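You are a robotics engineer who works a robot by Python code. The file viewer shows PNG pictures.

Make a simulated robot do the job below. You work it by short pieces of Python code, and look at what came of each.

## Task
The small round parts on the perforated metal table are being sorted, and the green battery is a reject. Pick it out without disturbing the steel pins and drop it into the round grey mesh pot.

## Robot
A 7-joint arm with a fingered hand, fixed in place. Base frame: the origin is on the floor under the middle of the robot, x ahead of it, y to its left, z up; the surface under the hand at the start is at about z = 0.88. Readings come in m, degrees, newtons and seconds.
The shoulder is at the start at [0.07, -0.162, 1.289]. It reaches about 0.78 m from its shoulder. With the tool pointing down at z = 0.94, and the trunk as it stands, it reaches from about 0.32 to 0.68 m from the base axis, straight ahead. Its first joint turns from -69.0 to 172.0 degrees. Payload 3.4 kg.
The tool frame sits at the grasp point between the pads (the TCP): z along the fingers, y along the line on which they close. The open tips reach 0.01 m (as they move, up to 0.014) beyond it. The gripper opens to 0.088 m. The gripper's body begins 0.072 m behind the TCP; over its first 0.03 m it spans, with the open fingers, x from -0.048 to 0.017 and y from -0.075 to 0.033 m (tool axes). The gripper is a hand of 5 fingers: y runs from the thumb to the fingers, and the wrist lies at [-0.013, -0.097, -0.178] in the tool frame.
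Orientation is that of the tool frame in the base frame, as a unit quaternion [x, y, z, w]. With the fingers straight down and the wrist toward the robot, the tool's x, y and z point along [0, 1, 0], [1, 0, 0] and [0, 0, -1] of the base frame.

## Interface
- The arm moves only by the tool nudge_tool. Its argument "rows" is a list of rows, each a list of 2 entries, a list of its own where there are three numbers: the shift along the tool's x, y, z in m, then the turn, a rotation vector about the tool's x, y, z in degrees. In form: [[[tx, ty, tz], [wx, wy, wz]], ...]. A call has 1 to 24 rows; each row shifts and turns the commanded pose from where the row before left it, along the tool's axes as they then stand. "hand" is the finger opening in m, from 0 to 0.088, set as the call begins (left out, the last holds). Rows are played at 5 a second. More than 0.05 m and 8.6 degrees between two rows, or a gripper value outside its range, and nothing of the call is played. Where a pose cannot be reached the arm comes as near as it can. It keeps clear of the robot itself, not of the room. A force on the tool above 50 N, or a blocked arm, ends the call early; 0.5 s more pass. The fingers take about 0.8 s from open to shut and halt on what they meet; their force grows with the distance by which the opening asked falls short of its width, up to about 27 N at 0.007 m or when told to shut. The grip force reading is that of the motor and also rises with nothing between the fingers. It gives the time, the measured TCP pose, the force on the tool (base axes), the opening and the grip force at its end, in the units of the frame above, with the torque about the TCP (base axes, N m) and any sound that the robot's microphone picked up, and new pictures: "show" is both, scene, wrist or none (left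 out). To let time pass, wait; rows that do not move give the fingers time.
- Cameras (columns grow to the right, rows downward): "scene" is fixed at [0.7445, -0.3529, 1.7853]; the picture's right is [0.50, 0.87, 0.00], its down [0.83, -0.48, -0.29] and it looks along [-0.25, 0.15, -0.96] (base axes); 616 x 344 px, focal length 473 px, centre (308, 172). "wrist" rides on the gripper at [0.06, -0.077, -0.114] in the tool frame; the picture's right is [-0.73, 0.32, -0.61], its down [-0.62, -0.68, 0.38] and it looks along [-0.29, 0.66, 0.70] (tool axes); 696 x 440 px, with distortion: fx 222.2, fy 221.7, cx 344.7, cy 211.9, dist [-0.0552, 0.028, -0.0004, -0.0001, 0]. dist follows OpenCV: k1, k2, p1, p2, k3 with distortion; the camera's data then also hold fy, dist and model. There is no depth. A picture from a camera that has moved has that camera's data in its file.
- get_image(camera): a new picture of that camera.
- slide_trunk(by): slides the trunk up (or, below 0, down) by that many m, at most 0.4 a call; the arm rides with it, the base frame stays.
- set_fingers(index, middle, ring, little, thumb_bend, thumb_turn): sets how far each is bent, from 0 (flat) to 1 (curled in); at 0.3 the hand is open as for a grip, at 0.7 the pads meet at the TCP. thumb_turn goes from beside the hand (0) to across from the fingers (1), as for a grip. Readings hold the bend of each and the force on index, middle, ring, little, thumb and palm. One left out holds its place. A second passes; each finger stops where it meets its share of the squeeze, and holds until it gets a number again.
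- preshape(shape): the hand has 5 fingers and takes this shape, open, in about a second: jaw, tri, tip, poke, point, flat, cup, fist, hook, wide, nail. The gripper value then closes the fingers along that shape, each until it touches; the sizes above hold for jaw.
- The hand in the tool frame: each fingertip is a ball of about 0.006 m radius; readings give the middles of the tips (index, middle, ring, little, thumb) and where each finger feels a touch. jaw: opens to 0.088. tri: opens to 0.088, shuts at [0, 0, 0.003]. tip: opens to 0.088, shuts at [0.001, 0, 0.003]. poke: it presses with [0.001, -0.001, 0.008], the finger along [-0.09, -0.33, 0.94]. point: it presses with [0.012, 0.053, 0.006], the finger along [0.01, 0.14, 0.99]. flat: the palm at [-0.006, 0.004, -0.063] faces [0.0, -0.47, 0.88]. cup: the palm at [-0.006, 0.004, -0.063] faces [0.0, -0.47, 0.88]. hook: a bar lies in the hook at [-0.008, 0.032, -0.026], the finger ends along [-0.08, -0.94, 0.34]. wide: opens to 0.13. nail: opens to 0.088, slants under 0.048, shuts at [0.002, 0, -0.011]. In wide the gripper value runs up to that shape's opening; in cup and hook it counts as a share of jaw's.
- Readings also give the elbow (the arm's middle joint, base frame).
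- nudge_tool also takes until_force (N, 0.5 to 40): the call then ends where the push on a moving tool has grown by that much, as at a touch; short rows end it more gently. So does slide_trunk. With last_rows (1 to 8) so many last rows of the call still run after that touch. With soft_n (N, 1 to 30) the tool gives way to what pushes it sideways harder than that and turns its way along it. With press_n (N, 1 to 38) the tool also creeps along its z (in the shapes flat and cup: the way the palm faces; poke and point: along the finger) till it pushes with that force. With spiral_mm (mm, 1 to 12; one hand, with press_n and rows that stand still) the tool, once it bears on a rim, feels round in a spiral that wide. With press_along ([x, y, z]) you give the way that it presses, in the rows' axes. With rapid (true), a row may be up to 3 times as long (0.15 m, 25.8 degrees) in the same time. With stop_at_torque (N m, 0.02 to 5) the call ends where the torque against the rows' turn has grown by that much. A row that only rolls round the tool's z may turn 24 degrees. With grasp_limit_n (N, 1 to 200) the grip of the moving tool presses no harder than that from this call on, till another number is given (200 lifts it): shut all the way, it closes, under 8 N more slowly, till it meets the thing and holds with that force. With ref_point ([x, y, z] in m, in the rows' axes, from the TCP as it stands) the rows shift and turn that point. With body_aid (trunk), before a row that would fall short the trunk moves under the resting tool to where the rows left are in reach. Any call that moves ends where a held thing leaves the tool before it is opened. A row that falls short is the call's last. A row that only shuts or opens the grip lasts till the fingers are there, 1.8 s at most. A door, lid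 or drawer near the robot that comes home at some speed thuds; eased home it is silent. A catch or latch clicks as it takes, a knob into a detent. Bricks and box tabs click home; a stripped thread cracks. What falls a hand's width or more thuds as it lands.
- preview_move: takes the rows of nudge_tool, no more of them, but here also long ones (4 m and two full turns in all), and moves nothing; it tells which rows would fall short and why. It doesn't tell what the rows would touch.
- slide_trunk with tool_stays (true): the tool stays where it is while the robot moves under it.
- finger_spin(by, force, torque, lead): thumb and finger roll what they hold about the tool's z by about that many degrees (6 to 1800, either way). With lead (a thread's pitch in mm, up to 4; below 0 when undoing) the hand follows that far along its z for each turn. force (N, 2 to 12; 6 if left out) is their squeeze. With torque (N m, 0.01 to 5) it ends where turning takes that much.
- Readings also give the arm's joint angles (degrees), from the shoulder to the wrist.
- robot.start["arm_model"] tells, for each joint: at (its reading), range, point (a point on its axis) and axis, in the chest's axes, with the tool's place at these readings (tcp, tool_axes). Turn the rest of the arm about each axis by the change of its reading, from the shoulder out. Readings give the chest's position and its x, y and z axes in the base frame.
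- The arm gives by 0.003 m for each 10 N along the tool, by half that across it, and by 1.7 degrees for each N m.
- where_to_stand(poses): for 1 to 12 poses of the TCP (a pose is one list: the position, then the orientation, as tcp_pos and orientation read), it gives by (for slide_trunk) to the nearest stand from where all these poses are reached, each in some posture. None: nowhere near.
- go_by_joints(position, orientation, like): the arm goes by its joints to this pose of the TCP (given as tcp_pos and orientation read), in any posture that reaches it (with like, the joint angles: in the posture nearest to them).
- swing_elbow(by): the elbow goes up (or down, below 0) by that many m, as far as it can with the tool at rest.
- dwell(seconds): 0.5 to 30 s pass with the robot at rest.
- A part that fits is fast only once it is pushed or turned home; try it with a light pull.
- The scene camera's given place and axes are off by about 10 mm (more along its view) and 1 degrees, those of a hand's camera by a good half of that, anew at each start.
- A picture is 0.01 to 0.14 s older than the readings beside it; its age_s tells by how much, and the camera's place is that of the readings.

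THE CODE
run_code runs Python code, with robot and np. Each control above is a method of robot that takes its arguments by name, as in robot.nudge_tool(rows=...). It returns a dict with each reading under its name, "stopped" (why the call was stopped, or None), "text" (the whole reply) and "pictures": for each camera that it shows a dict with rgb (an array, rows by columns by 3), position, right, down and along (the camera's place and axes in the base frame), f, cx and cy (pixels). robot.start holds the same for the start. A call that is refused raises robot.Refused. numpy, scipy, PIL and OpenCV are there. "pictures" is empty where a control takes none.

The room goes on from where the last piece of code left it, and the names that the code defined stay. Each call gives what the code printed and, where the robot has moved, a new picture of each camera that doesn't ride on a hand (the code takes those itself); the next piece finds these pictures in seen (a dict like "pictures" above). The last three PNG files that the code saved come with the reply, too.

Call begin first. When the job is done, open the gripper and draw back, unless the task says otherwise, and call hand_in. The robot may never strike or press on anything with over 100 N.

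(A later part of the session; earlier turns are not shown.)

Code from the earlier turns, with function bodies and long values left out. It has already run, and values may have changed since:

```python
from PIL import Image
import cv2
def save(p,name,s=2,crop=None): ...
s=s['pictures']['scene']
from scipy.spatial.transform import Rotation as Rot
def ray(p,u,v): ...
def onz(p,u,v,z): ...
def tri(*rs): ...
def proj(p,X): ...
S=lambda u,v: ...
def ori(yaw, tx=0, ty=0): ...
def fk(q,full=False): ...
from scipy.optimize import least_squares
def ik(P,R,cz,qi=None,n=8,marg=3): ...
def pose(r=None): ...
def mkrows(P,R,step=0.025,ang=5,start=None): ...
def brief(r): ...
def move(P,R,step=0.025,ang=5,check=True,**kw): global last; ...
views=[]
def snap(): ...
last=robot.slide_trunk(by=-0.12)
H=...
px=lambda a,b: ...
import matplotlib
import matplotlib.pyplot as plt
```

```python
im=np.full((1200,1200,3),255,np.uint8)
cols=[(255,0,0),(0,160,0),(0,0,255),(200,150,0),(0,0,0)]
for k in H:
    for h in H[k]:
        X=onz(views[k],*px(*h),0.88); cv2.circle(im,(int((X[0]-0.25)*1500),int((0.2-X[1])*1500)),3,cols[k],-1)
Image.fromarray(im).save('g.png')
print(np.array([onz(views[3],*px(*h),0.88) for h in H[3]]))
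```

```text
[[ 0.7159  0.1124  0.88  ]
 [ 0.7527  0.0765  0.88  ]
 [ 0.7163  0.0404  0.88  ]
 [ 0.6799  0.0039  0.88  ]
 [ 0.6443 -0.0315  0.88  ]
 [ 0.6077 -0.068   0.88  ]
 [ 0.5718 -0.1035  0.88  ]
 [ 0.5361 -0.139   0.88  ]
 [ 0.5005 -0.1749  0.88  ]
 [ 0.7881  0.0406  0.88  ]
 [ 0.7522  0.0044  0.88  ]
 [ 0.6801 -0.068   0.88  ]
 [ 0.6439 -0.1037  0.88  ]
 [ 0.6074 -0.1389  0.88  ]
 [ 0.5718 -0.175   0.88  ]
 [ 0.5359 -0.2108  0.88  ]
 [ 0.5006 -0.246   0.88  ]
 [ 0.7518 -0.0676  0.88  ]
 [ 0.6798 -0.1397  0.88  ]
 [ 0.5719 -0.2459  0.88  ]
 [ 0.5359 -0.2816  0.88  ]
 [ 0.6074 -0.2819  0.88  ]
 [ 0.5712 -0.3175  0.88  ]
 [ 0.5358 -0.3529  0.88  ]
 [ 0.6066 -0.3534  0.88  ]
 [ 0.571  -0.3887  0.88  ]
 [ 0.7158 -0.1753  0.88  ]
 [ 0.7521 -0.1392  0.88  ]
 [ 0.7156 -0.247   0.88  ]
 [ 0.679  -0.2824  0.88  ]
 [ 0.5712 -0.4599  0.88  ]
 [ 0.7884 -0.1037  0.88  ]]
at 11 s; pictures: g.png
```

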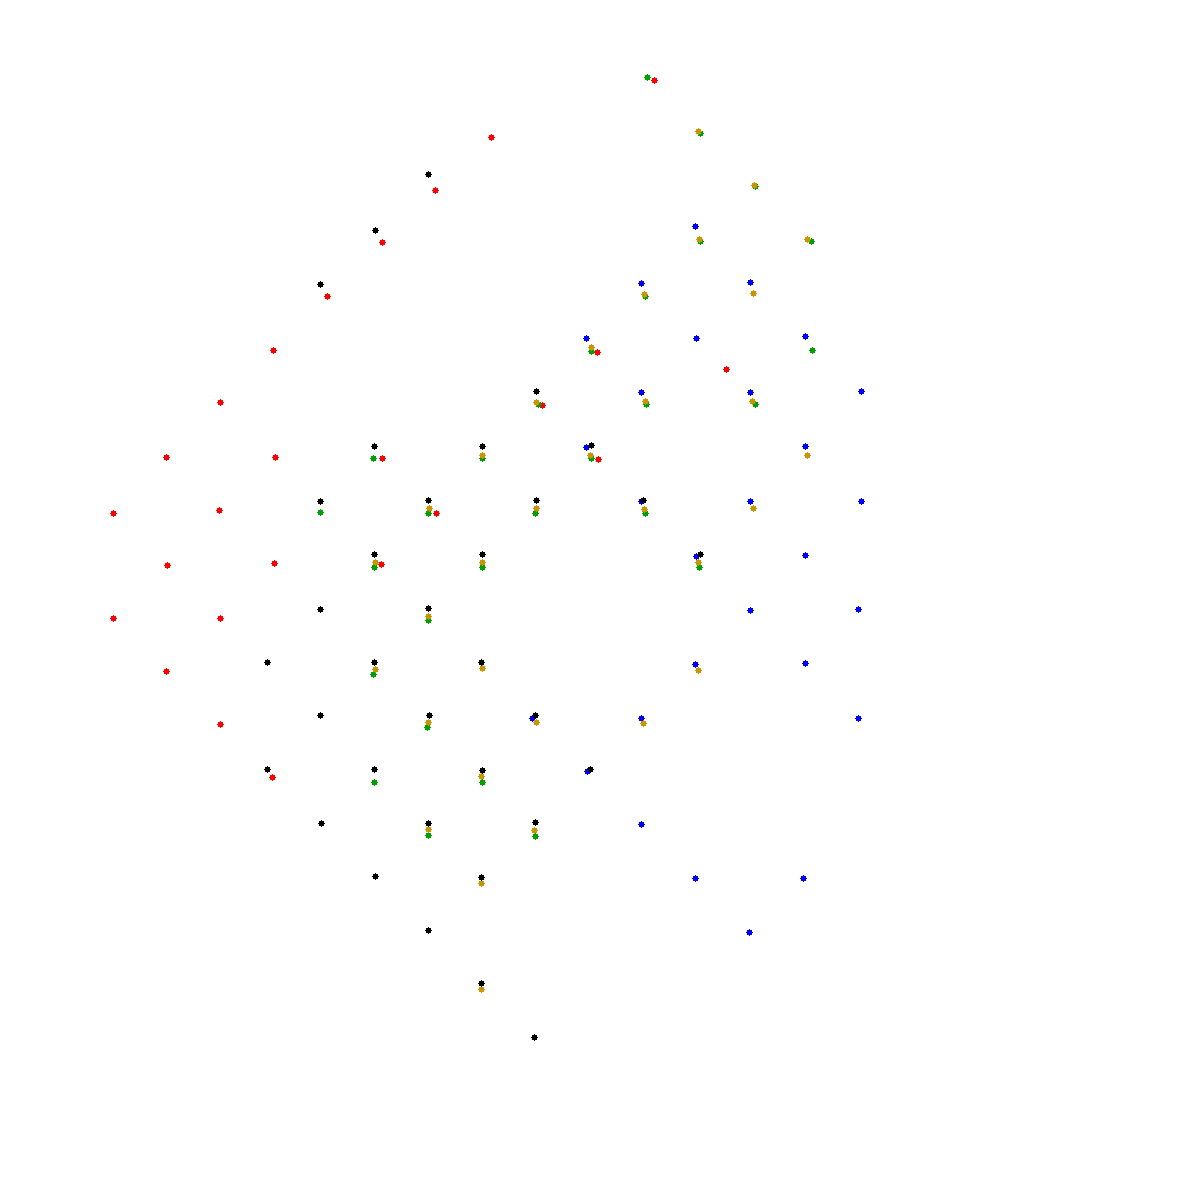

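```python
def corr(p,c):
    Rc=np.array([p['right'],p['down'],p['along']]).T
    U,_,V=np.linalg.svd(Rc);Rc=U@V
    q=dict(p); q['position']=p['position']+Rc@c[:3]
    R2=Rc@Rot.from_rotvec(c[3:6]).as_matrix(); q['right'],q['down'],q['along']=R2.T
    return q
def G(g,i,j):
    e1=np.array([np.cos(g[3]),np.sin(g[3]),0]);e2=np.array([-e1[1],e1[0],0])
    return np.array(g[:3])+g[4]*(i*e1+j*e2)
def gi(g,X):
    e1=np.array([np.cos(g[3]),np.sin(g[3]),0]);e2=np.array([-e1[1],e1[0],0]);d=X-g[:3]
    return np.array([d@e1,d@e2])/g[4]
g=np.array([0.7158,-0.175,0.88,np.pi/4,0.0508])
obs=[]
for k in H:
    for h in H[k]:
        ij=gi(g,onz(views[k],*px(*h),0.88))
        if np.abs(ij-ij.round()).max()<0.25: obs.append((k,px(*h),ij.round()))
def res(x):
    V=[corr(v,x[5:11]) for v in views]
    return np.r_[np.concatenate([proj(V[k],G(x,*ij))-uv for k,uv,ij in obs]),x[5:8]/0.006*0.5,x[8:11]/0.01*0.5]
r=least_squares(res,np.r_[g,np.zeros(6)],loss='soft_l1',x_scale=0.01)
x=r.x;g=x[:5];cw=x[5:];print(x,np.degrees(x[3]),np.degrees(x[8:]),'rms',np.sqrt(np.mean(res(x)**2)))
print('sd',np.sqrt(np.diag(np.linalg.inv(r.jac.T@r.jac)))*0.5)
V=[corr(v,cw) for v in views]
e=res(x)[:-6].reshape(-1,2)
for k in H: print(k,e[[o[0]==k for o in obs]].mean(0))
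def T(d): return tri(*[ray(V[k],*px(*uv)) for k,uv in d.items()])
print('bat',T({0:(700,423),1:(645,439),2:(477,453),3:(575,417),4:(626,378)}))
print('b neg',T({1:(625,435),2:(453,424),3:(546,412),4:(610,360)}))
print('b pos',T({1:(667,443),2:(502,481),3:(604,421),4:(643,395)}))
print('pin1',T({1:(553,407),2:(380,316),3:(451,386),4:(563,300)}))
print('web1 near top',T({1:(602,537),2:(135,468),3:(436,549),4:(490,345)}))
print('web1 far top',T({1:(710,514),3:(616,513),4:(615,425)}))
print('web2 near top',T({2:(543,618),3:(680,489),4:(667,455)}))
print('pot top',T({1:(897,679),3:(836,724),4:(682,707)}))
print('pot bot',T({1:(797,697),3:(738,715),4:(598,688)}))
print('pl1 corner',T({2:(410,539),3:(577,493)}),'pl2 corner',T({2:(473,570),3:(627,484),4:(629,447)}),T({2:(584,624),3:(727,467)}))
# fingertip check
v=V[-1];p,R=v['tcp']
im=cv2.resize(v['rgb'],None,fx=2,fy=2,interpolation=cv2.INTER_CUBIC)
for t in last['fingertips']:
    X=p+R.apply(t)
    for cam,c in((v,(0,255,0)),(views[-1],(255,0,0))):
        uv=proj(cam,X)*2+.5; cv2.circle(im,tuple(int(round(a)) for a in uv),int(0.006*444/np.linalg.norm(X-v['position'])),c,1)
Image.fromarray(im[330:730,560:900]).resize((1020,1200)).save('f.png')
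```

```text
[ 0.7057 -0.1753  0.8814  0.7867  0.05   -0.0027  0.0021 -0.0012 -0.0092
 -0.007  -0.0073] 45.07397530566621 [-0.5252 -0.4012 -0.4163] rms 0.5057596367644974
sd [0.0002 0.0002 0.0004 0.0008 0.     0.0005 0.0003 0.0003 0.0008 0.0011
 0.0009]
0 [-0.1137  0.5981]
1 [-0.2413 -0.9367]
2 [-0.1289  0.2138]
3 [0.2662 0.3757]
4 [ 0.0635 -0.2286]
bat (array([ 0.7441, -0.1931,  0.8888]), [0.0005, 0.0013, 0.0008, 0.0005, 0.0005])
b neg (array([ 0.7306, -0.1744,  0.8916]), [0.002, 0.0013, 0.0011, 0.001])
b pos (array([ 0.7541, -0.2132,  0.8925]), [0.0007, 0.0004, 0.0008, 0.0005])
pin1 (array([ 0.7036, -0.1142,  0.8922]), [0.0012, 0.0013, 0.0005, 0.0006])
web1 near top (array([ 0.6003, -0.1757,  0.9431]), [0.0009, 0.0012, 0.0005, 0.0003])
web1 far top (array([ 0.6694, -0.2448,  0.9426]), [0.0016, 0.0005, 0.0016])
web2 near top (array([ 0.7101, -0.2769,  0.9429]), [0.001, 0.0006, 0.0011])
pot top (array([ 0.6211, -0.4173,  0.9731]), [0.0012, 0.0025, 0.0014])
pot bot (array([ 0.6197, -0.4147,  0.8836]), [0.0012, 0.0025, 0.0015])
pl1 corner (array([ 0.6908, -0.2254,  0.8918]), [0.0, 0.0]) pl2 corner (array([ 0.7245, -0.2563,  0.884 ]), [0.0009, 0.0005, 0.001]) (array([ 0.795 , -0.3296,  0.8904]), [0.001, 0.001])
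at 11 s; pictures: f.png
```

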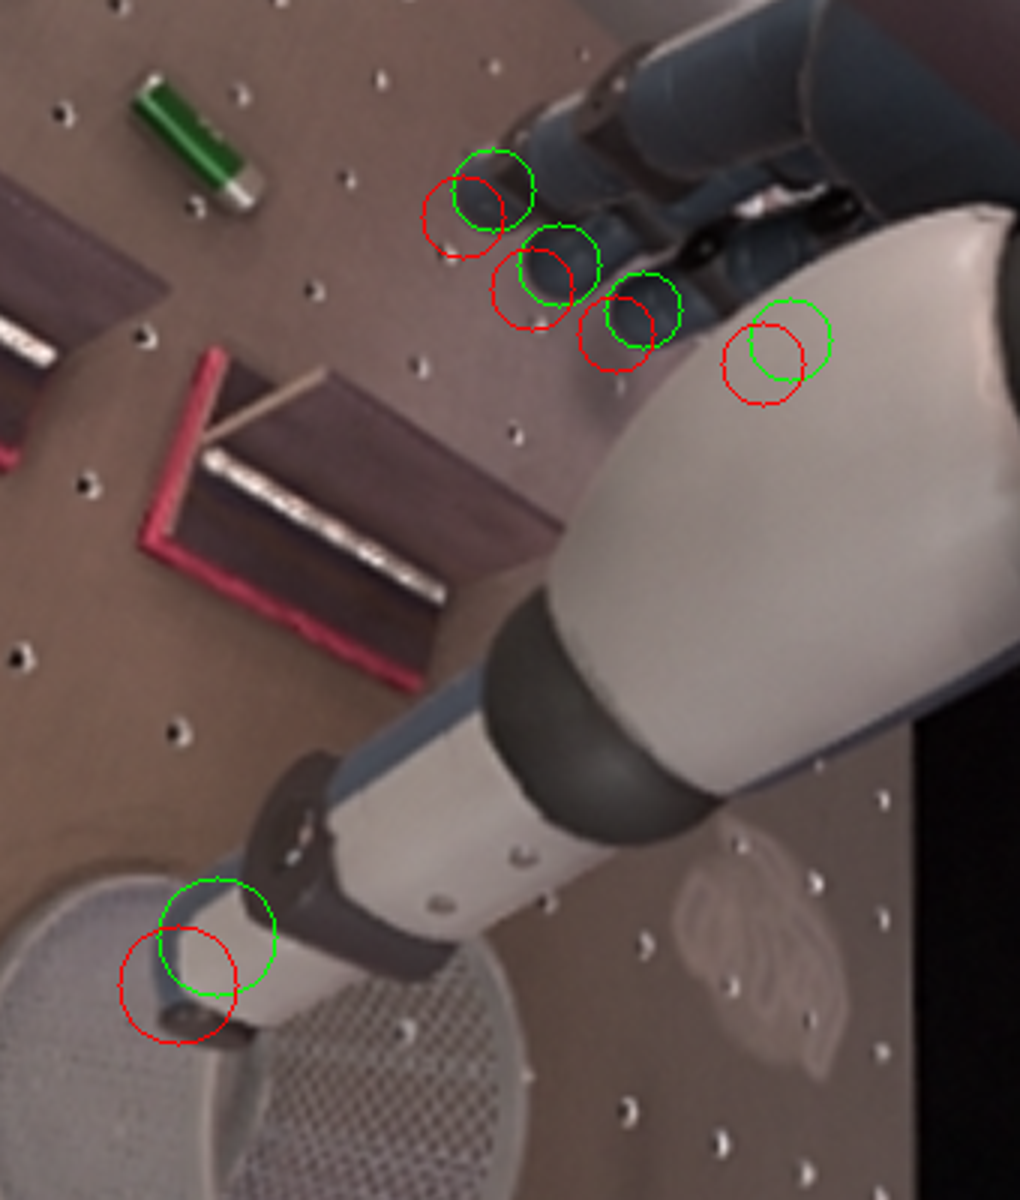

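```python
B=np.array([0.7435,-0.1935,0.8886])
Rg=ori(28,0,-30)
print('cam',B+Rg.apply([0.06,-0.077,-0.114]),'wrist',B+Rg.apply([-0.013,-0.097,-0.178]))
move([0.70,-0.1935,1.06],Rg)
last=robot.slide_trunk(by=-0.05); brief(last)
for sh in ('tip','nail'):
    last=robot.preshape(shape=sh); print(sh,last['opening'],last['fingertips'])
    last=robot.nudge_tool(rows=[[[0,0,0],[0,0,0]]]*3,hand=0.028); print(sh,last['opening'],last['fingertips'],last['bend'])
    save(snap(),sh+'.png',3,(200,120,520,400))
    last=robot.nudge_tool(rows=[[[0,0,0],[0,0,0]]]*3,hand=0.014); print(sh,last['opening'],last['fingertips'],last['bend'])
```

```text
cam [ 0.6244 -0.1334  0.9573] wrist [ 0.6214 -0.1704  1.0493]
preview: every row is in reach
fingertips at the last pose, as now bent (base frame): [[0.743, -0.169, 1.056], [0.75, -0.18, 1.062], [0.755, -0.189, 1.072], [0.754, -0.193, 1.092], [0.657, -0.219, 1.059]]
{'stopped': None, 'clock': 13.2, 'tcp_pos': [0.7014, -0.1945, 1.0574], 'orientation': [0.497, 0.828, -0.132, 0.225], 'ft_force': [-1.1, 0.6, 0.2], 'opening': 0.0876, 'grasp_force': 0.0, 'finger forces': [0.0, 0.0, 0.0, 0.0, 0.1, 0.0], 'joint angles': [111.7, 26.5, -123.7, 65.7, 80.0, -44.0, 11.9], 'elbow': [0.3453, -0.2791, 1.2607], 'chest position': [0.0009, -0.002, 1.1675]}
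err mm [ 1.4 -1.  -2.6] deg [-0.32 -0.23  0.03]
{'stopped': None, 'clock': 14.5, 'tcp_pos': [0.7037, -0.1942, 1.009], 'orientation': [0.497, 0.828, -0.13, 0.225], 'ft_force': [-0.8, -0.5, -0.7], 'opening': 0.0876, 'grasp_force': 0.2, 'finger forces': [0.1, 0.1, 0.1, 0.1, 0.0, 0.1], 'joint angles': [111.8, 26.6, -123.9, 65.9, 80.0, -43.8, 12.0], 'elbow': [0.3413, -0.2784, 1.21], 'chest position': [0.0013, -0.0019, 1.1182]}
tip 0.0881 [[-0.0004, 0.0492, 0.0021], [-0.0079, -0.0035, -0.036], [-0.0217, -0.0055, -0.0421], [-0.0314, -0.0082, -0.0459], [0.0001, -0.05, 0.0017]]
tip 0.0286 [[-0.0002, 0.0205, 0.0022], [-0.0078, -0.0029, -0.0394], [-0.0212, -0.0054, -0.0466], [-0.0305, -0.0067, -0.0519], [0.0002, -0.0203, 0.0012]] [0.57, 0.93, 0.95, 0.96, 0.57, 1.0]
tip 0.0134 [[0.0005, 0.0121, 0.0028], [-0.0071, -0.0036, -0.0387], [-0.0218, -0.0058, -0.0459], [-0.0305, -0.0067, -0.0519], [0.0006, -0.0138, 0.0037]] [0.64, 0.93, 0.95, 0.96, 0.64, 1.0]
nail 0.0831 [[0.0002, 0.0471, 0.0035], [-0.0071, -0.0036, -0.0387], [-0.0218, -0.0058, -0.0459], [-0.0305, -0.0067, -0.0519], [0.0003, -0.0501, 0.0012]]
nail 0.0278 [[0.0016, 0.0187, -0.0109], [-0.0065, -0.0031, -0.0402], [-0.0218, -0.0058, -0.0459], [-0.0305, -0.0067, -0.052], [0.0023, -0.0194, -0.011]] [0.69, 0.93, 0.95, 0.96, 0.5, 1.0]
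nail 0.0135 [[0.0022, 0.0132, -0.01], [-0.0065, -0.0031, -0.0402], [-0.0209, -0.0059, -0.0476], [-0.0305, -0.0067, -0.052], [0.0018, -0.0134, -0.0112]] [0.72, 0.93, 0.95, 0.96, 0.5, 1.0]
at 23 s; pictures: scene, tip.png, nail.png
```

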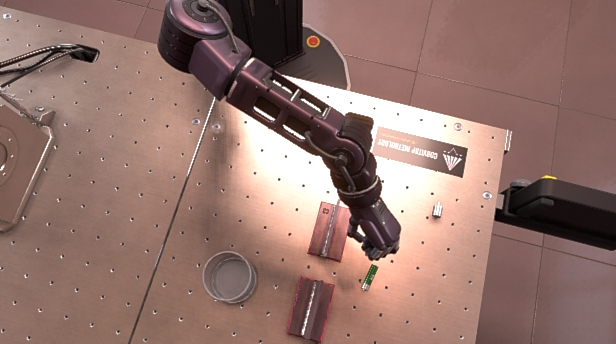

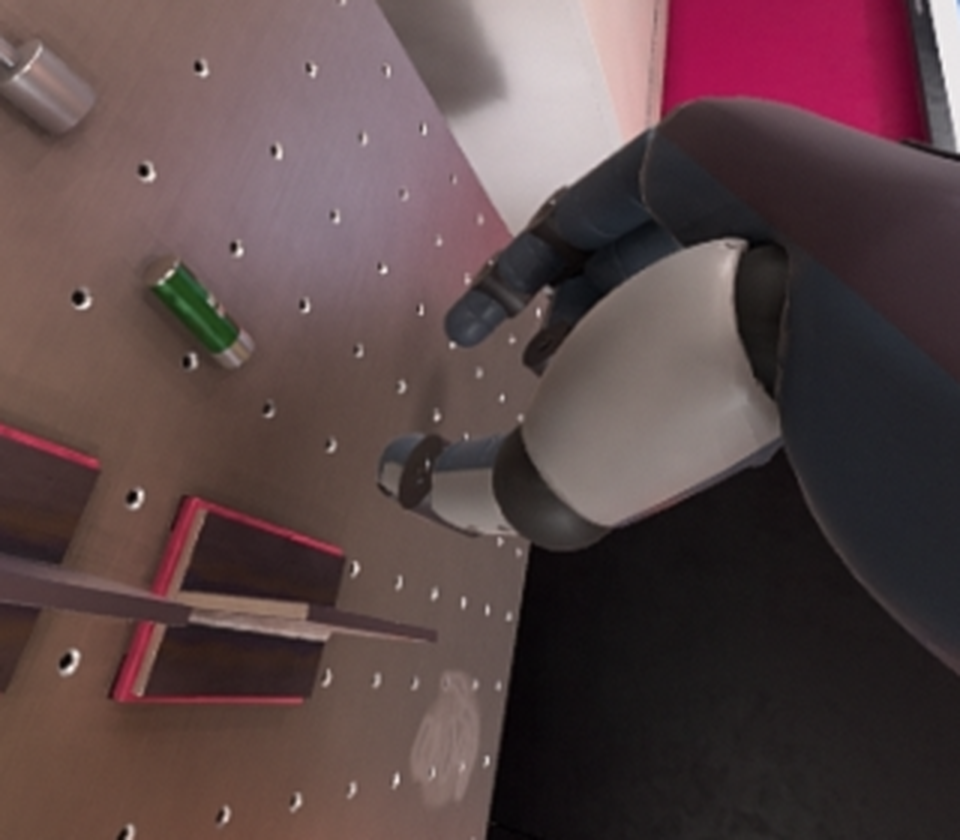

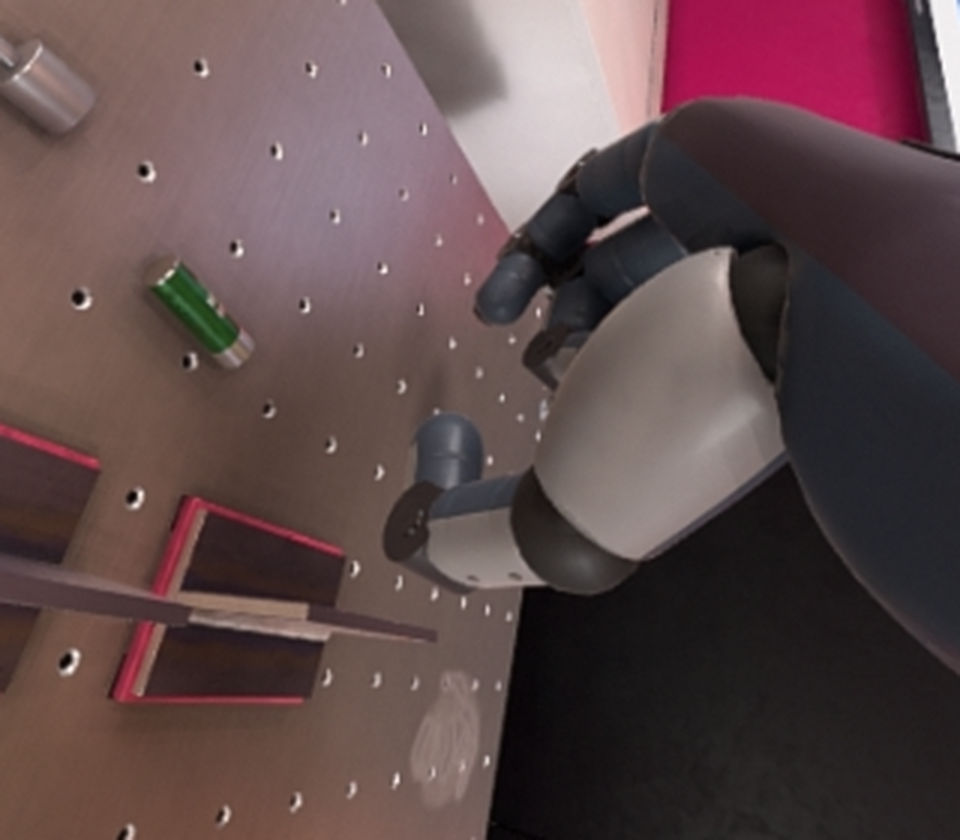

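```python
last=robot.preshape(shape='tip')
last=robot.nudge_tool(rows=[[[0,0,0],[0,0,0]]]*3,hand=0.032); print(last['fingertips'])
last=robot.slide_trunk(by=-0.045); brief(last)
move([B[0],B[1],0.945],Rg,step=0.01,until_force=4)
v=corr(snap(),cw)
def over(v,pts,name,crop=(200,120,520,400),s=4):
    im=cv2.resize(v['rgb'],None,fx=s,fy=s,interpolation=cv2.INTER_CUBIC)
    for X,rad,c in pts:
        uv=(proj(v,X)+.5)*s-.5; cv2.circle(im,tuple(int(round(a)) for a in uv),max(2,int(rad*v['f']*s/np.linalg.norm(X-v['position']))),c,1)
    Image.fromarray(im[crop[1]*s:crop[3]*s,crop[0]*s:crop[2]*s]).save(name)
db=np.array([0.52,-0.854,0])
def marks():
    p,R=pose()
    return [(B+db*t,0.007,(255,255,0)) for t in(-0.025,0,0.025)]+[(p+R.apply(last['fingertips'][i]),0.006,(0,255,255)) for i in (0,4)]+[(G(g,i,j),0.0005,(255,0,0)) for i in range(-3,4) for j in range(-4,3)]
over(v,marks(),'w.png')
```

```text
[[-0.0002, 0.0223, 0.0032], [-0.0071, -0.0026, -0.039], [-0.0216, -0.0057, -0.0459], [-0.0305, -0.0067, -0.052], [-0.0001, -0.0224, 0.003]]
{'stopped': None, 'clock': 27.4, 'tcp_pos': [0.7025, -0.1941, 0.9631], 'orientation': [0.498, 0.828, -0.13, 0.224], 'ft_force': [1.4, -0.4, 0.4], 'opening': 0.029, 'grasp_force': 0.1, 'finger forces': [0.0, 0.0, 0.0, 0.0, 0.0, 0.1], 'joint angles': [111.8, 26.5, -124.2, 65.9, 80.0, -43.7, 12.2], 'elbow': [0.3441, -0.2798, 1.1688], 'chest position': [0.0008, -0.0018, 1.0739]}
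preview: every row is in reach
fingertips at the last pose, as now bent (base frame): [[0.764, -0.185, 0.942], [0.734, -0.184, 0.982], [0.736, -0.192, 0.995], [0.738, -0.198, 1.006], [0.725, -0.206, 0.942]]
{'stopped': None, 'clock': 29.6, 'tcp_pos': [0.7434, -0.1937, 0.9432], 'orientation': [0.497, 0.828, -0.136, 0.223], 'ft_force': [-0.1, -0.8, 0.2], 'opening': 0.029, 'grasp_force': 0.1, 'finger forces': [0.0, 0.0, 0.0, 0.0, 0.0, 0.1], 'joint angles': [102.4, 18.2, -118.4, 43.2, 88.2, -43.0, -4.3], 'elbow': [0.3665, -0.2325, 1.1269], 'chest position': [0.0011, -0.0018, 1.0739]}
err mm [-0.1 -0.2 -1.8] deg [ 0.18 -0.27 -0.1 ]
Traceback (most recent call last):
  File "code13", line 16, in <module>
    over(v,marks(),'w.png')
    ~~~~^^^^^^^^^^^^^^^^^^^
  File "code13", line 10, in over
    uv=(proj(v,X)+.5)*s-.5; cv2.circle(im,tuple(int(round(a)) for a in uv),max(2,int(rad*v['f']*s/np.linalg.norm(X-v['position']))),c,1)
                            ~~~~~~~~~~^^^^^^^^^^^^^^^^^^^^^^^^^^^^^^^^^^^^^^^^^^^^^^^^^^^^^^^^^^^^^^^^^^^^^^^^^^^^^^^^^^^^^^^^^^^^^^^^^^
cv2.error: OpenCV(4.12.0) :-1: error: (-5:Bad argument) in function 'circle'
> Overload resolution failed:
>  - Can't parse 'center'. Sequence item with index 0 has a wrong type
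>  - Can't parse 'center'. Sequence item with index 0 has a wrong type
at 30 s; pictures: scene
```

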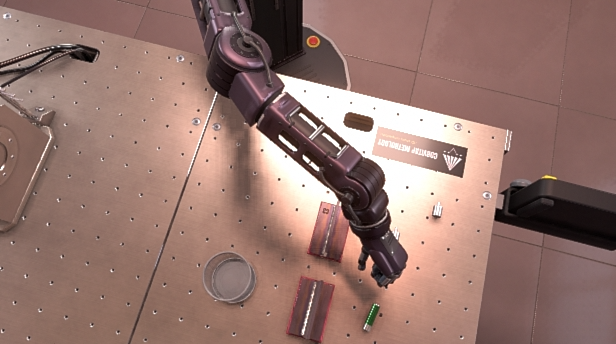

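```python
def over(v,pts,name,crop=(200,120,520,400),s=4):
    im=cv2.resize(v['rgb'],None,fx=s,fy=s,interpolation=cv2.INTER_CUBIC)
    for X,rad,c in pts:
        if (X-v['position'])@v['along']<0.03: continue
        uv=(proj(v,X)+.5)*s-.5
        if np.abs(uv).max()>1e4: continue
        cv2.circle(im,tuple(int(round(a)) for a in uv),max(2,int(rad*v['f']*s/np.linalg.norm(X-v['position']))),c,1)
    Image.fromarray(im[crop[1]*s:crop[3]*s,crop[0]*s:crop[2]*s]).save(name)
over(v,marks(),'w0.png',(0,0,696,440),2)
last=robot.dwell(seconds=2); brief(last)
v=corr(snap(),cw); over(v,marks(),'w.png')
s2=robot.get_image(camera='scene')['pictures']['scene']; save(s2,'s.png',4,(180,120,500,344))
```

```text
{'stopped': None, 'clock': 31.6, 'tcp_pos': [0.7433, -0.1934, 0.9433], 'orientation': [0.496, 0.828, -0.135, 0.223], 'ft_force': [-0.2, -0.6, 0.1], 'opening': 0.029, 'grasp_force': 0.1, 'finger forces': [0.1, 0.0, 0.0, 0.1, 0.0, 0.1], 'joint angles': [102.5, 18.2, -118.5, 43.3, 88.1, -42.9, -4.2], 'elbow': [0.3665, -0.2325, 1.1269], 'chest position': [0.001, -0.0018, 1.0739]}
at 32 s; pictures: scene, w0.png, w.png, s.png
```

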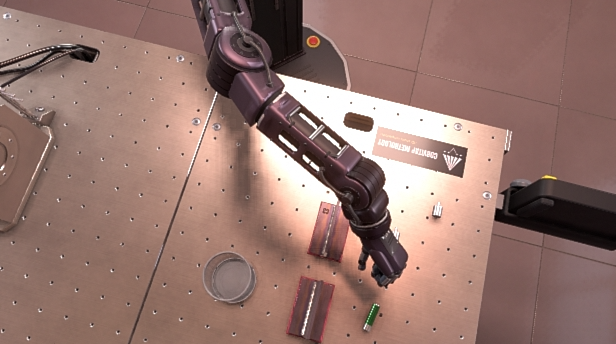

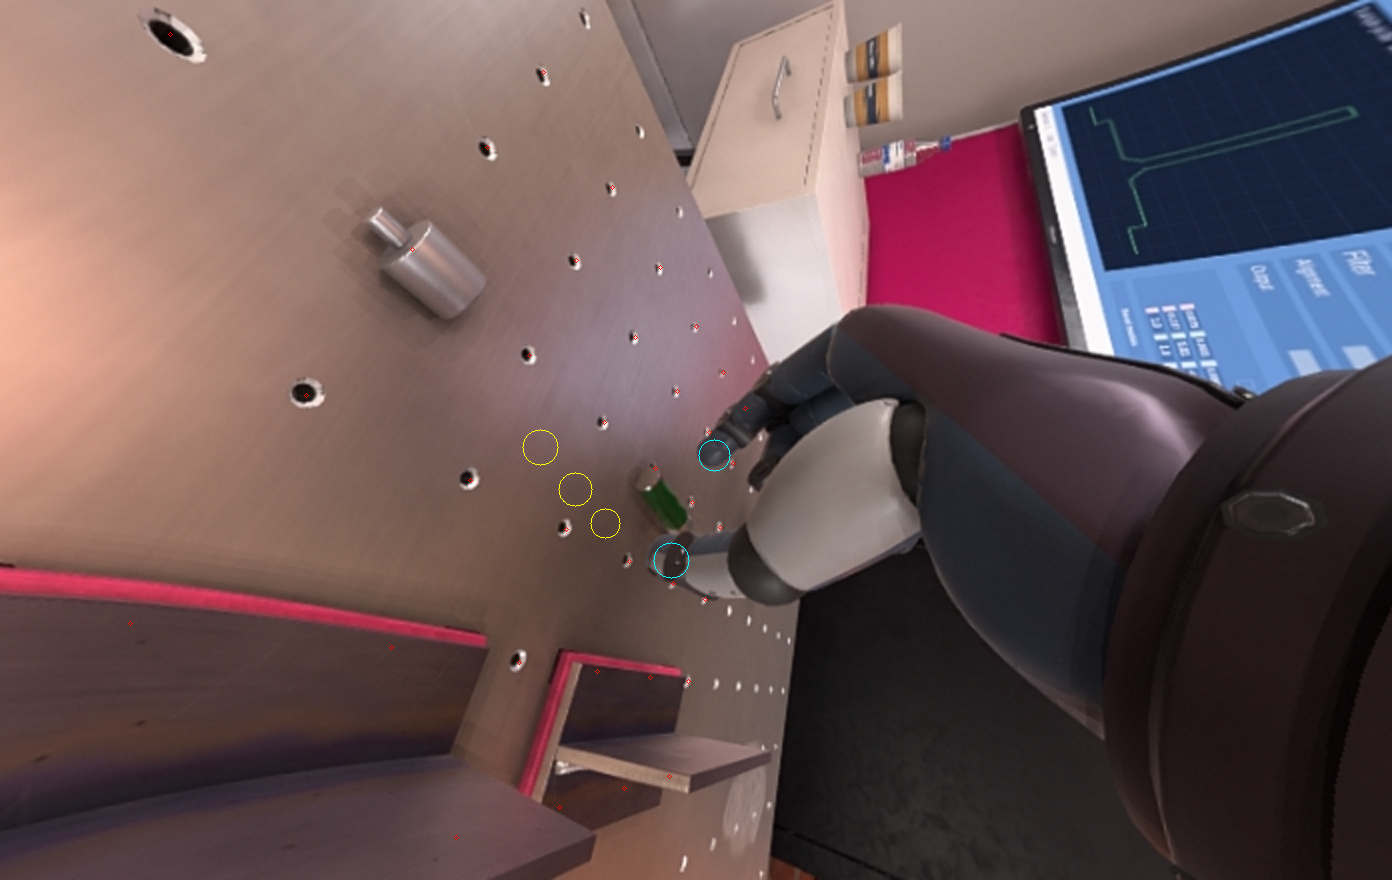

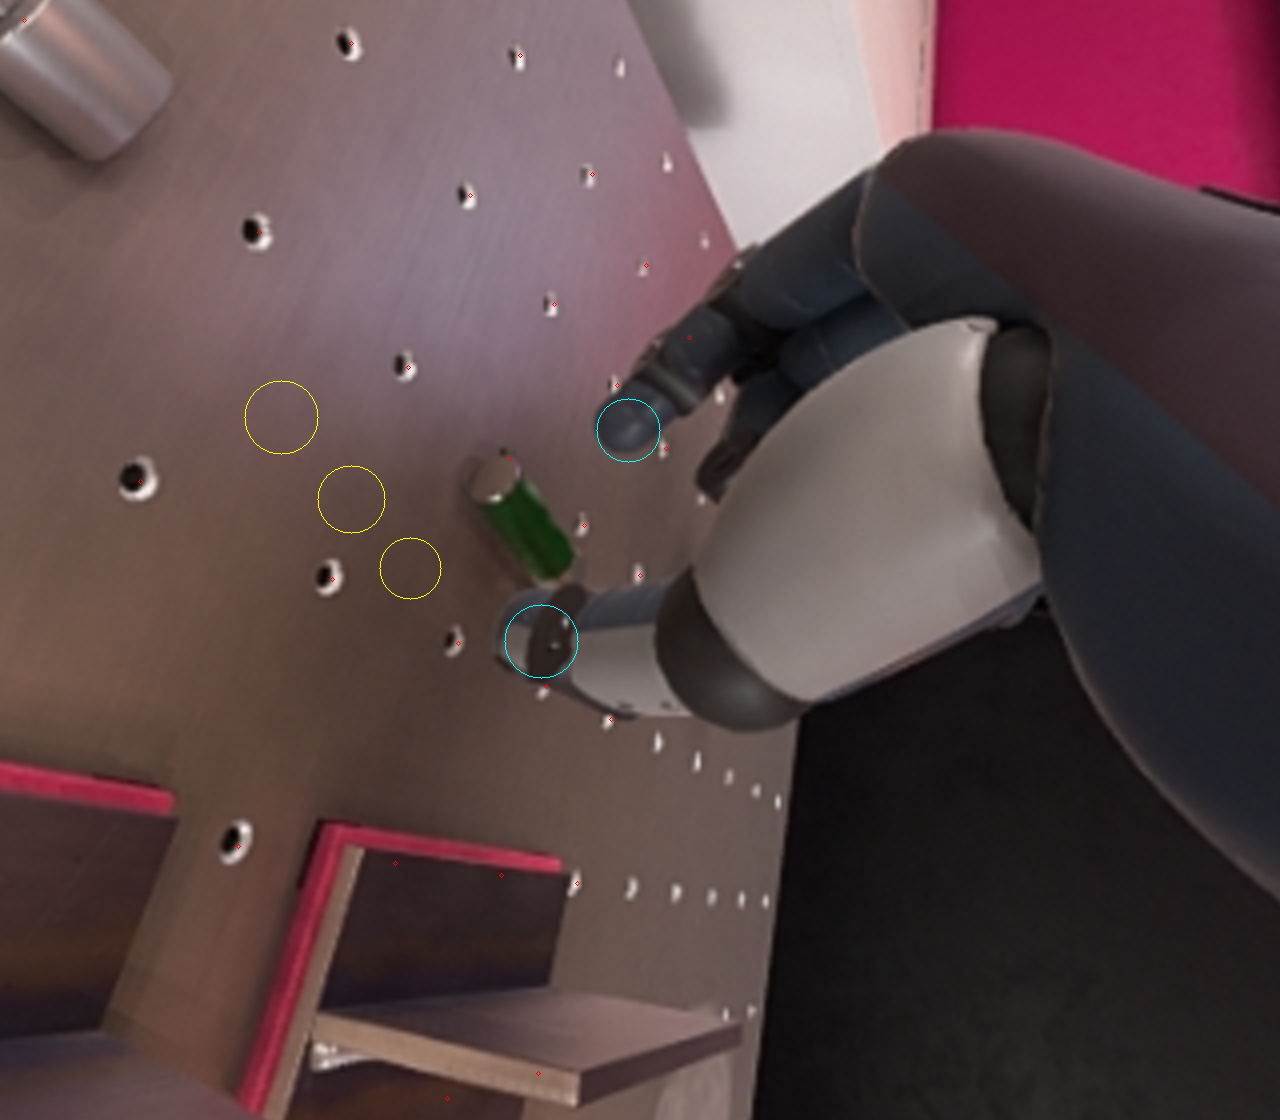

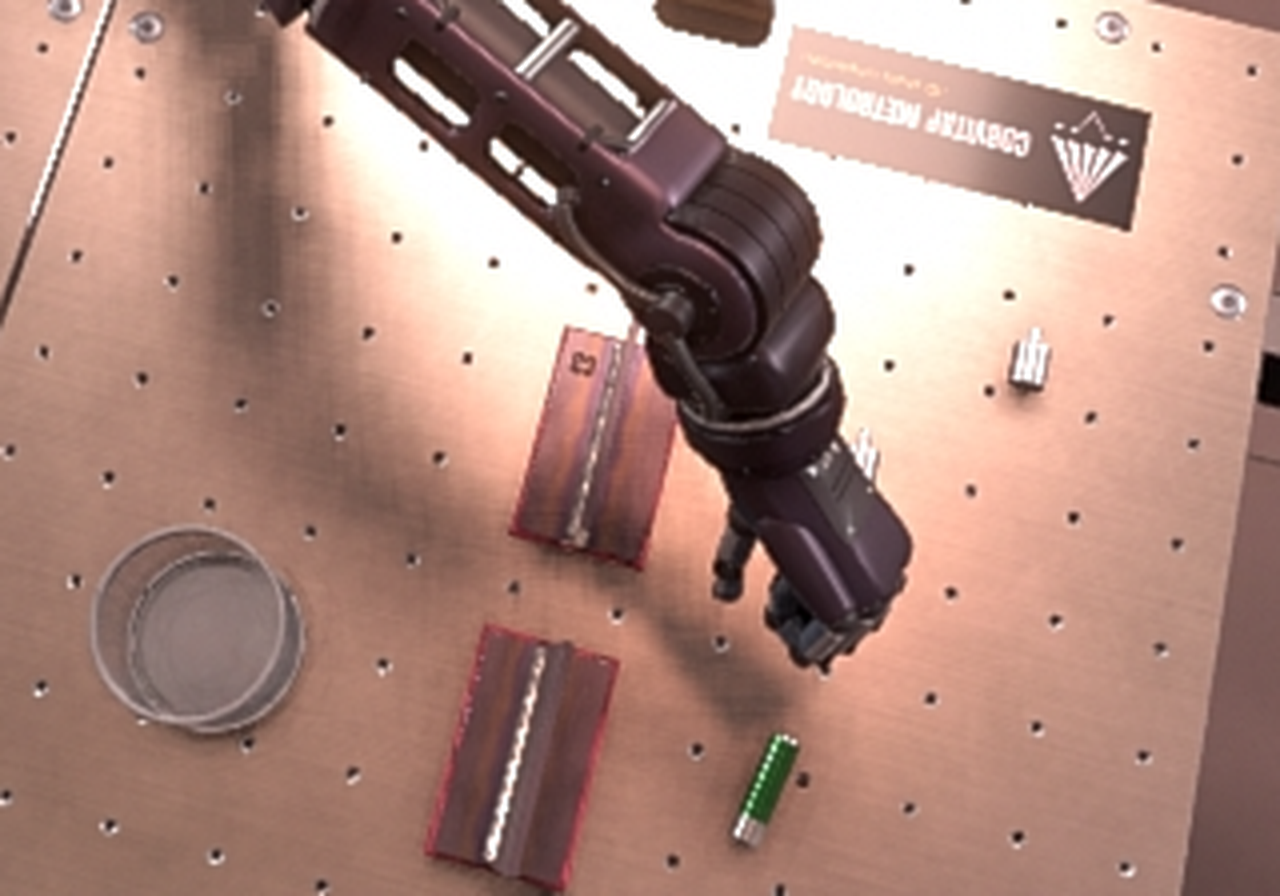

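```python
HS=[(262,8),(356,33),(450,56),(544,80),(639,104),(140,73),(233,97),(328,121),(423,146),(519,170),(616,195),(713,219),(811,245),(908,269),(1008,295),(1108,320),(1208,346),(108,163),(204,187),(300,212),(396,237),(493,262),(591,288),(690,314),(789,339),(888,365),(989,391),(1090,417),(1193,443),(76,256),(172,281),(270,307),(367,332),(467,358),(767,437),(970,490),(1073,517),(1177,544),(141,378),(240,404),(339,430),(439,457),(745,538),(847,566),(950,593),(1055,620),(1160,649),(109,478),(310,531),(411,558),(514,586),(617,613),(720,641),(825,669),(930,698),(1036,727),(1143,756),(382,665),(696,750),(802,779),(909,807),(1017,837),(1126,868),(353,774),(672,861),(215,855),(110,825)]
S=lambda u,v:(180+(u+.5)/4-.5,120+(v+.5)/4-.5)
off=G(g,0,0)-onz(s,*S(720,641),g[2]); print(off, gi(g,onz(s,*S(720,641),g[2])))
# the hole at (720,641) lay beside the battery's first place: grid (0,-1)?
for ij in [(0,0),(0,-1),(1,-1),(1,-2),(0,-2)]: print(ij,G(g,*ij))
print(onz(s,*S(720,641),g[2]))
```

```text
[-0.0301  0.0613  0.    ] [-0.4435 -1.2917]
(0, 0) [ 0.7057 -0.1753  0.8814]
(0, -1) [ 0.7411 -0.2106  0.8814]
(1, -1) [ 0.7764 -0.1752  0.8814]
(1, -2) [ 0.8118 -0.2105  0.8814]
(0, -2) [ 0.7765 -0.2459  0.8814]
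[ 0.7357 -0.2366  0.8814]
at 32 s; pictures: none, as the robot has not moved
```

```python
off=G(g,0,-1)-onz(s,*S(720,641),g[2])
so=[(S(*h),gi(g,onz(s,*S(*h),g[2])+off).round()) for h in HS]
f=lambda c:np.r_[np.concatenate([proj(corr(s,c),G(g,*ij))-uv for uv,ij in so]),c[:3]/0.02*.2,c[3:]/0.02*.2]
r=least_squares(f,np.zeros(6),loss='soft_l1',x_scale=0.01);cs=r.x;print(cs,np.degrees(cs[3:]),np.sqrt(np.mean(r.fun**2)))
SC=corr(s,cs)
print('old',onz(SC,*S(781,581),0.8886),onz(SC,*S(738,680),0.8886))
a,b=onz(SC,*S(788,737),0.8886),onz(SC,*S(743,843),0.8886);print('new',a,b,(a+b)/2,np.linalg.norm(a-b),np.degrees(np.arctan2(*(b-a)[[1,0]])))
print('wrist neg end',onz(v,200+494.5/4-.5,120+480.5/4-.5,0.8886), tri(ray(SC,*S(788,737)),ray(v,200+494.5/4-.5,120+480.5/4-.5)))
print('pot rim',onz(SC,*S(189,624),0.975),onz(SC,*S(92,624),0.975),onz(SC,*S(286,624),0.975),'bot',onz(SC,*S(215,643),0.883))
for n,uv in [('pl1',(691,358)),('pl1',(642,568)),('pl2',(619,661)),('pl2',(566,890)),('pin1',(858,472)),('pin1tip',(865,430)),('pin2',(1028,370)),('pin3',(715,168))]: print(n,onz(SC,*S(*uv),0.89))
save(s2,'s.png',14,(345,290,400,344))
```

```text
[ 0.0116 -0.0098  0.004  -0.0015  0.0152  0.0005] [-0.0873  0.8719  0.0278] 0.12442350343544317
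old [ 0.7316 -0.1723  0.8886] [ 0.7597 -0.2137  0.8886]
new [ 0.7926 -0.2074  0.8886] [ 0.8212 -0.2497  0.8886] [ 0.8069 -0.2286  0.8886] 0.05109158751490441 -55.96635320535739
wrist neg end [ 0.7926 -0.2087  0.8886] (array([ 0.7923, -0.208 ,  0.8891]), [0.0006, 0.0006])
pot rim [ 0.6231 -0.4127  0.975 ] [ 0.6028 -0.4477  0.975 ] [ 0.6434 -0.3776  0.975 ] bot [ 0.6235 -0.4148  0.883 ]
pl1 [ 0.62   -0.1531  0.89  ]
pl1 [ 0.6939 -0.2258  0.89  ]
pl2 [ 0.7248 -0.257   0.89  ]
pl2 [ 0.7982 -0.3288  0.89  ]
pin1 [ 0.7069 -0.1133  0.89  ]
pin1tip [ 0.6916 -0.0993  0.89  ]
pin2 [ 0.7066 -0.0147  0.89  ]
pin3 [ 0.5436 -0.0918  0.89  ]
at 32 s; pictures: s.png
```

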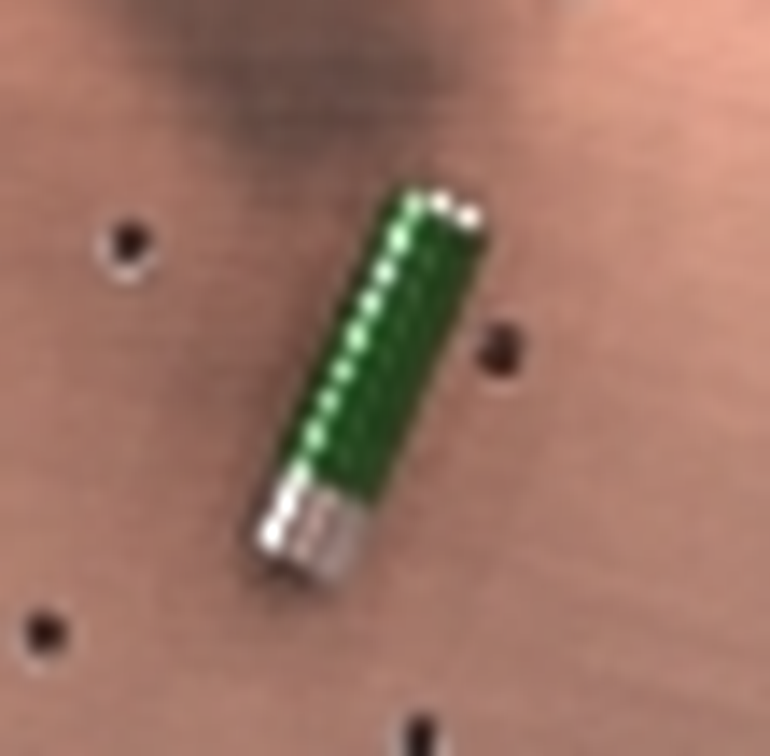

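```python
for ix,tb in [(0.5,0.65),(0.5,0.7),(0.45,0.75),(0.4,0.8),(0.35,0.9)]:
    last=robot.set_fingers(index=ix,thumb_bend=tb); print(ix,tb,last['bend'],last['fingertips'][0],last['fingertips'][4],last['opening'])
    if tb in(0.7,0.8):
        v=corr(snap(),cw); over(v,marks()[3:],f't{tb}.png',(260,160,480,340),5)
N=np.array([0.7925,-0.2077,0.8886]);db=np.array([np.cos(np.radians(-56)),np.sin(np.radians(-56)),0])
Pn=N+db*0.009+[0,0,0.003]
for yaw,tx,ty in [(20,-15,-30),(20,-20,-30),(20,-25,-25),(15,-20,-20),(25,-15,-38),(20,-20,-35)]:
    R=ori(yaw,tx,ty); W=Pn+R.apply([-0.0126,-0.097,-0.178])
    print((yaw,tx,ty),'wrist',W,np.linalg.norm(W-[0.070,-0.1618,1.074]).round(4),'cam',Pn+R.apply([0.06,-0.077,-0.114]))
    print('   ',robot.preview_move(rows=mkrows(Pn,R))['text'][:400])
```

```text
0.5 0.65 [0.5, 0.93, 0.95, 0.96, 0.66, 1.0] [0.0053, 0.0281, 0.0037] [0.0005, -0.013, 0.0027] 0.0254
0.5 0.7 [0.5, 0.93, 0.95, 0.96, 0.74, 1.0] [0.0053, 0.0281, 0.0037] [0.0009, -0.0063, 0.0033] 0.0197
0.45 0.75 [0.45, 0.93, 0.95, 0.96, 0.77, 1.0] [0.0053, 0.034, 0.0035] [0.0031, 0.0013, -0.0005] 0.0178
0.4 0.8 [0.4, 0.93, 0.95, 0.96, 0.83, 0.99] [0.0052, 0.0388, 0.0045] [0.0037, 0.0085, -0.004] 0.0161
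0.35 0.9 [0.35, 0.93, 0.95, 0.96, 0.96, 0.95] [0.0044, 0.0448, 0.0036] [0.0067, 0.0223, -0.0143] 0.0142
(20, -15, -30) wrist [ 0.6448 -0.2042  1.0251] 0.5785 cam [ 0.6667 -0.1595  0.9397]
    would fall short: row 4 (row 4: the arm is stretched; short by 0.009 m and 1.0 degrees; no clear posture reaches the last pose from here; with body_aid the robot looks for a place from which the rows are in reach)
fingertips at the last pose, as now bent (base frame): [[0.836, -0.194, 0.897], [0.781, -0.209, 0.929], [0.78, -0.219, 0.941], [0.781, -0.225, 0.95], [0.808, -0.195, 0.907]]
(20, -20, -30) wrist [ 0.6355 -0.2144  1.014 ] 0.5711 cam [ 0.6613 -0.1665  0.9316]
    every row is in reach
fingertips at the last pose, as now bent (base frame): [[0.834, -0.192, 0.901], [0.778, -0.211, 0.928], [0.777, -0.221, 0.94], [0.777, -0.228, 0.949], [0.806, -0.195, 0.909]]
(20, -25, -25) wrist [ 0.6307 -0.2339  1.006 ] 0.5694 cam [ 0.6579 -0.1763  0.9304]
    every row is in reach
fingertips at the last pose, as now bent (base frame): [[0.833, -0.192, 0.905], [0.777, -0.215, 0.927], [0.775, -0.227, 0.938], [0.775, -0.234, 0.946], [0.805, -0.196, 0.911]]
(15, -20, -20) wrist [ 0.6419 -0.2216  1.0219] 0.5774 cam [ 0.6682 -0.1628  0.947 ]
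    would fall short: row 5 (row 5: the arm is stretched; short by 0.009 m and 2.0 degrees; the last pose is in reach with the trunk moved by -0.05 m; with body_aid the robot looks for a place from which the rows are in reach)
fingertips at the last pose, as now bent (base frame): [[0.837, -0.197, 0.902], [0.78, -0.215, 0.929], [0.778, -0.227, 0.939], [0.779, -0.235, 0.947], [0.809, -0.199, 0.911]]
(25, -15, -38) wrist [ 0.6369 -0.2013  1.0151] 0.5713 cam [ 0.6599 -0.1659  0.9257]
    every row is in reach
fingertips at the last pose, as now bent (base frame): [[0.833, -0.19, 0.896], [0.779, -0.206, 0.927], [0.777, -0.215, 0.94], [0.778, -0.22, 0.95], [0.806, -0.192, 0.905]]
(20, -20, -35) wrist [ 0.6319 -0.2046  1.0087] 0.5673 cam [ 0.6602 -0.1635  0.9234]
    every row is in reach
fingertips at the last pose, as now bent (base frame): [[0.834, -0.192, 0.9], [0.777, -0.208, 0.927], [0.775, -0.217, 0.939], [0.776, -0.223, 0.949], [0.806, -0.194, 0.907]]
at 36 s; pictures: scene, t0.7.png, t0.8.png
```

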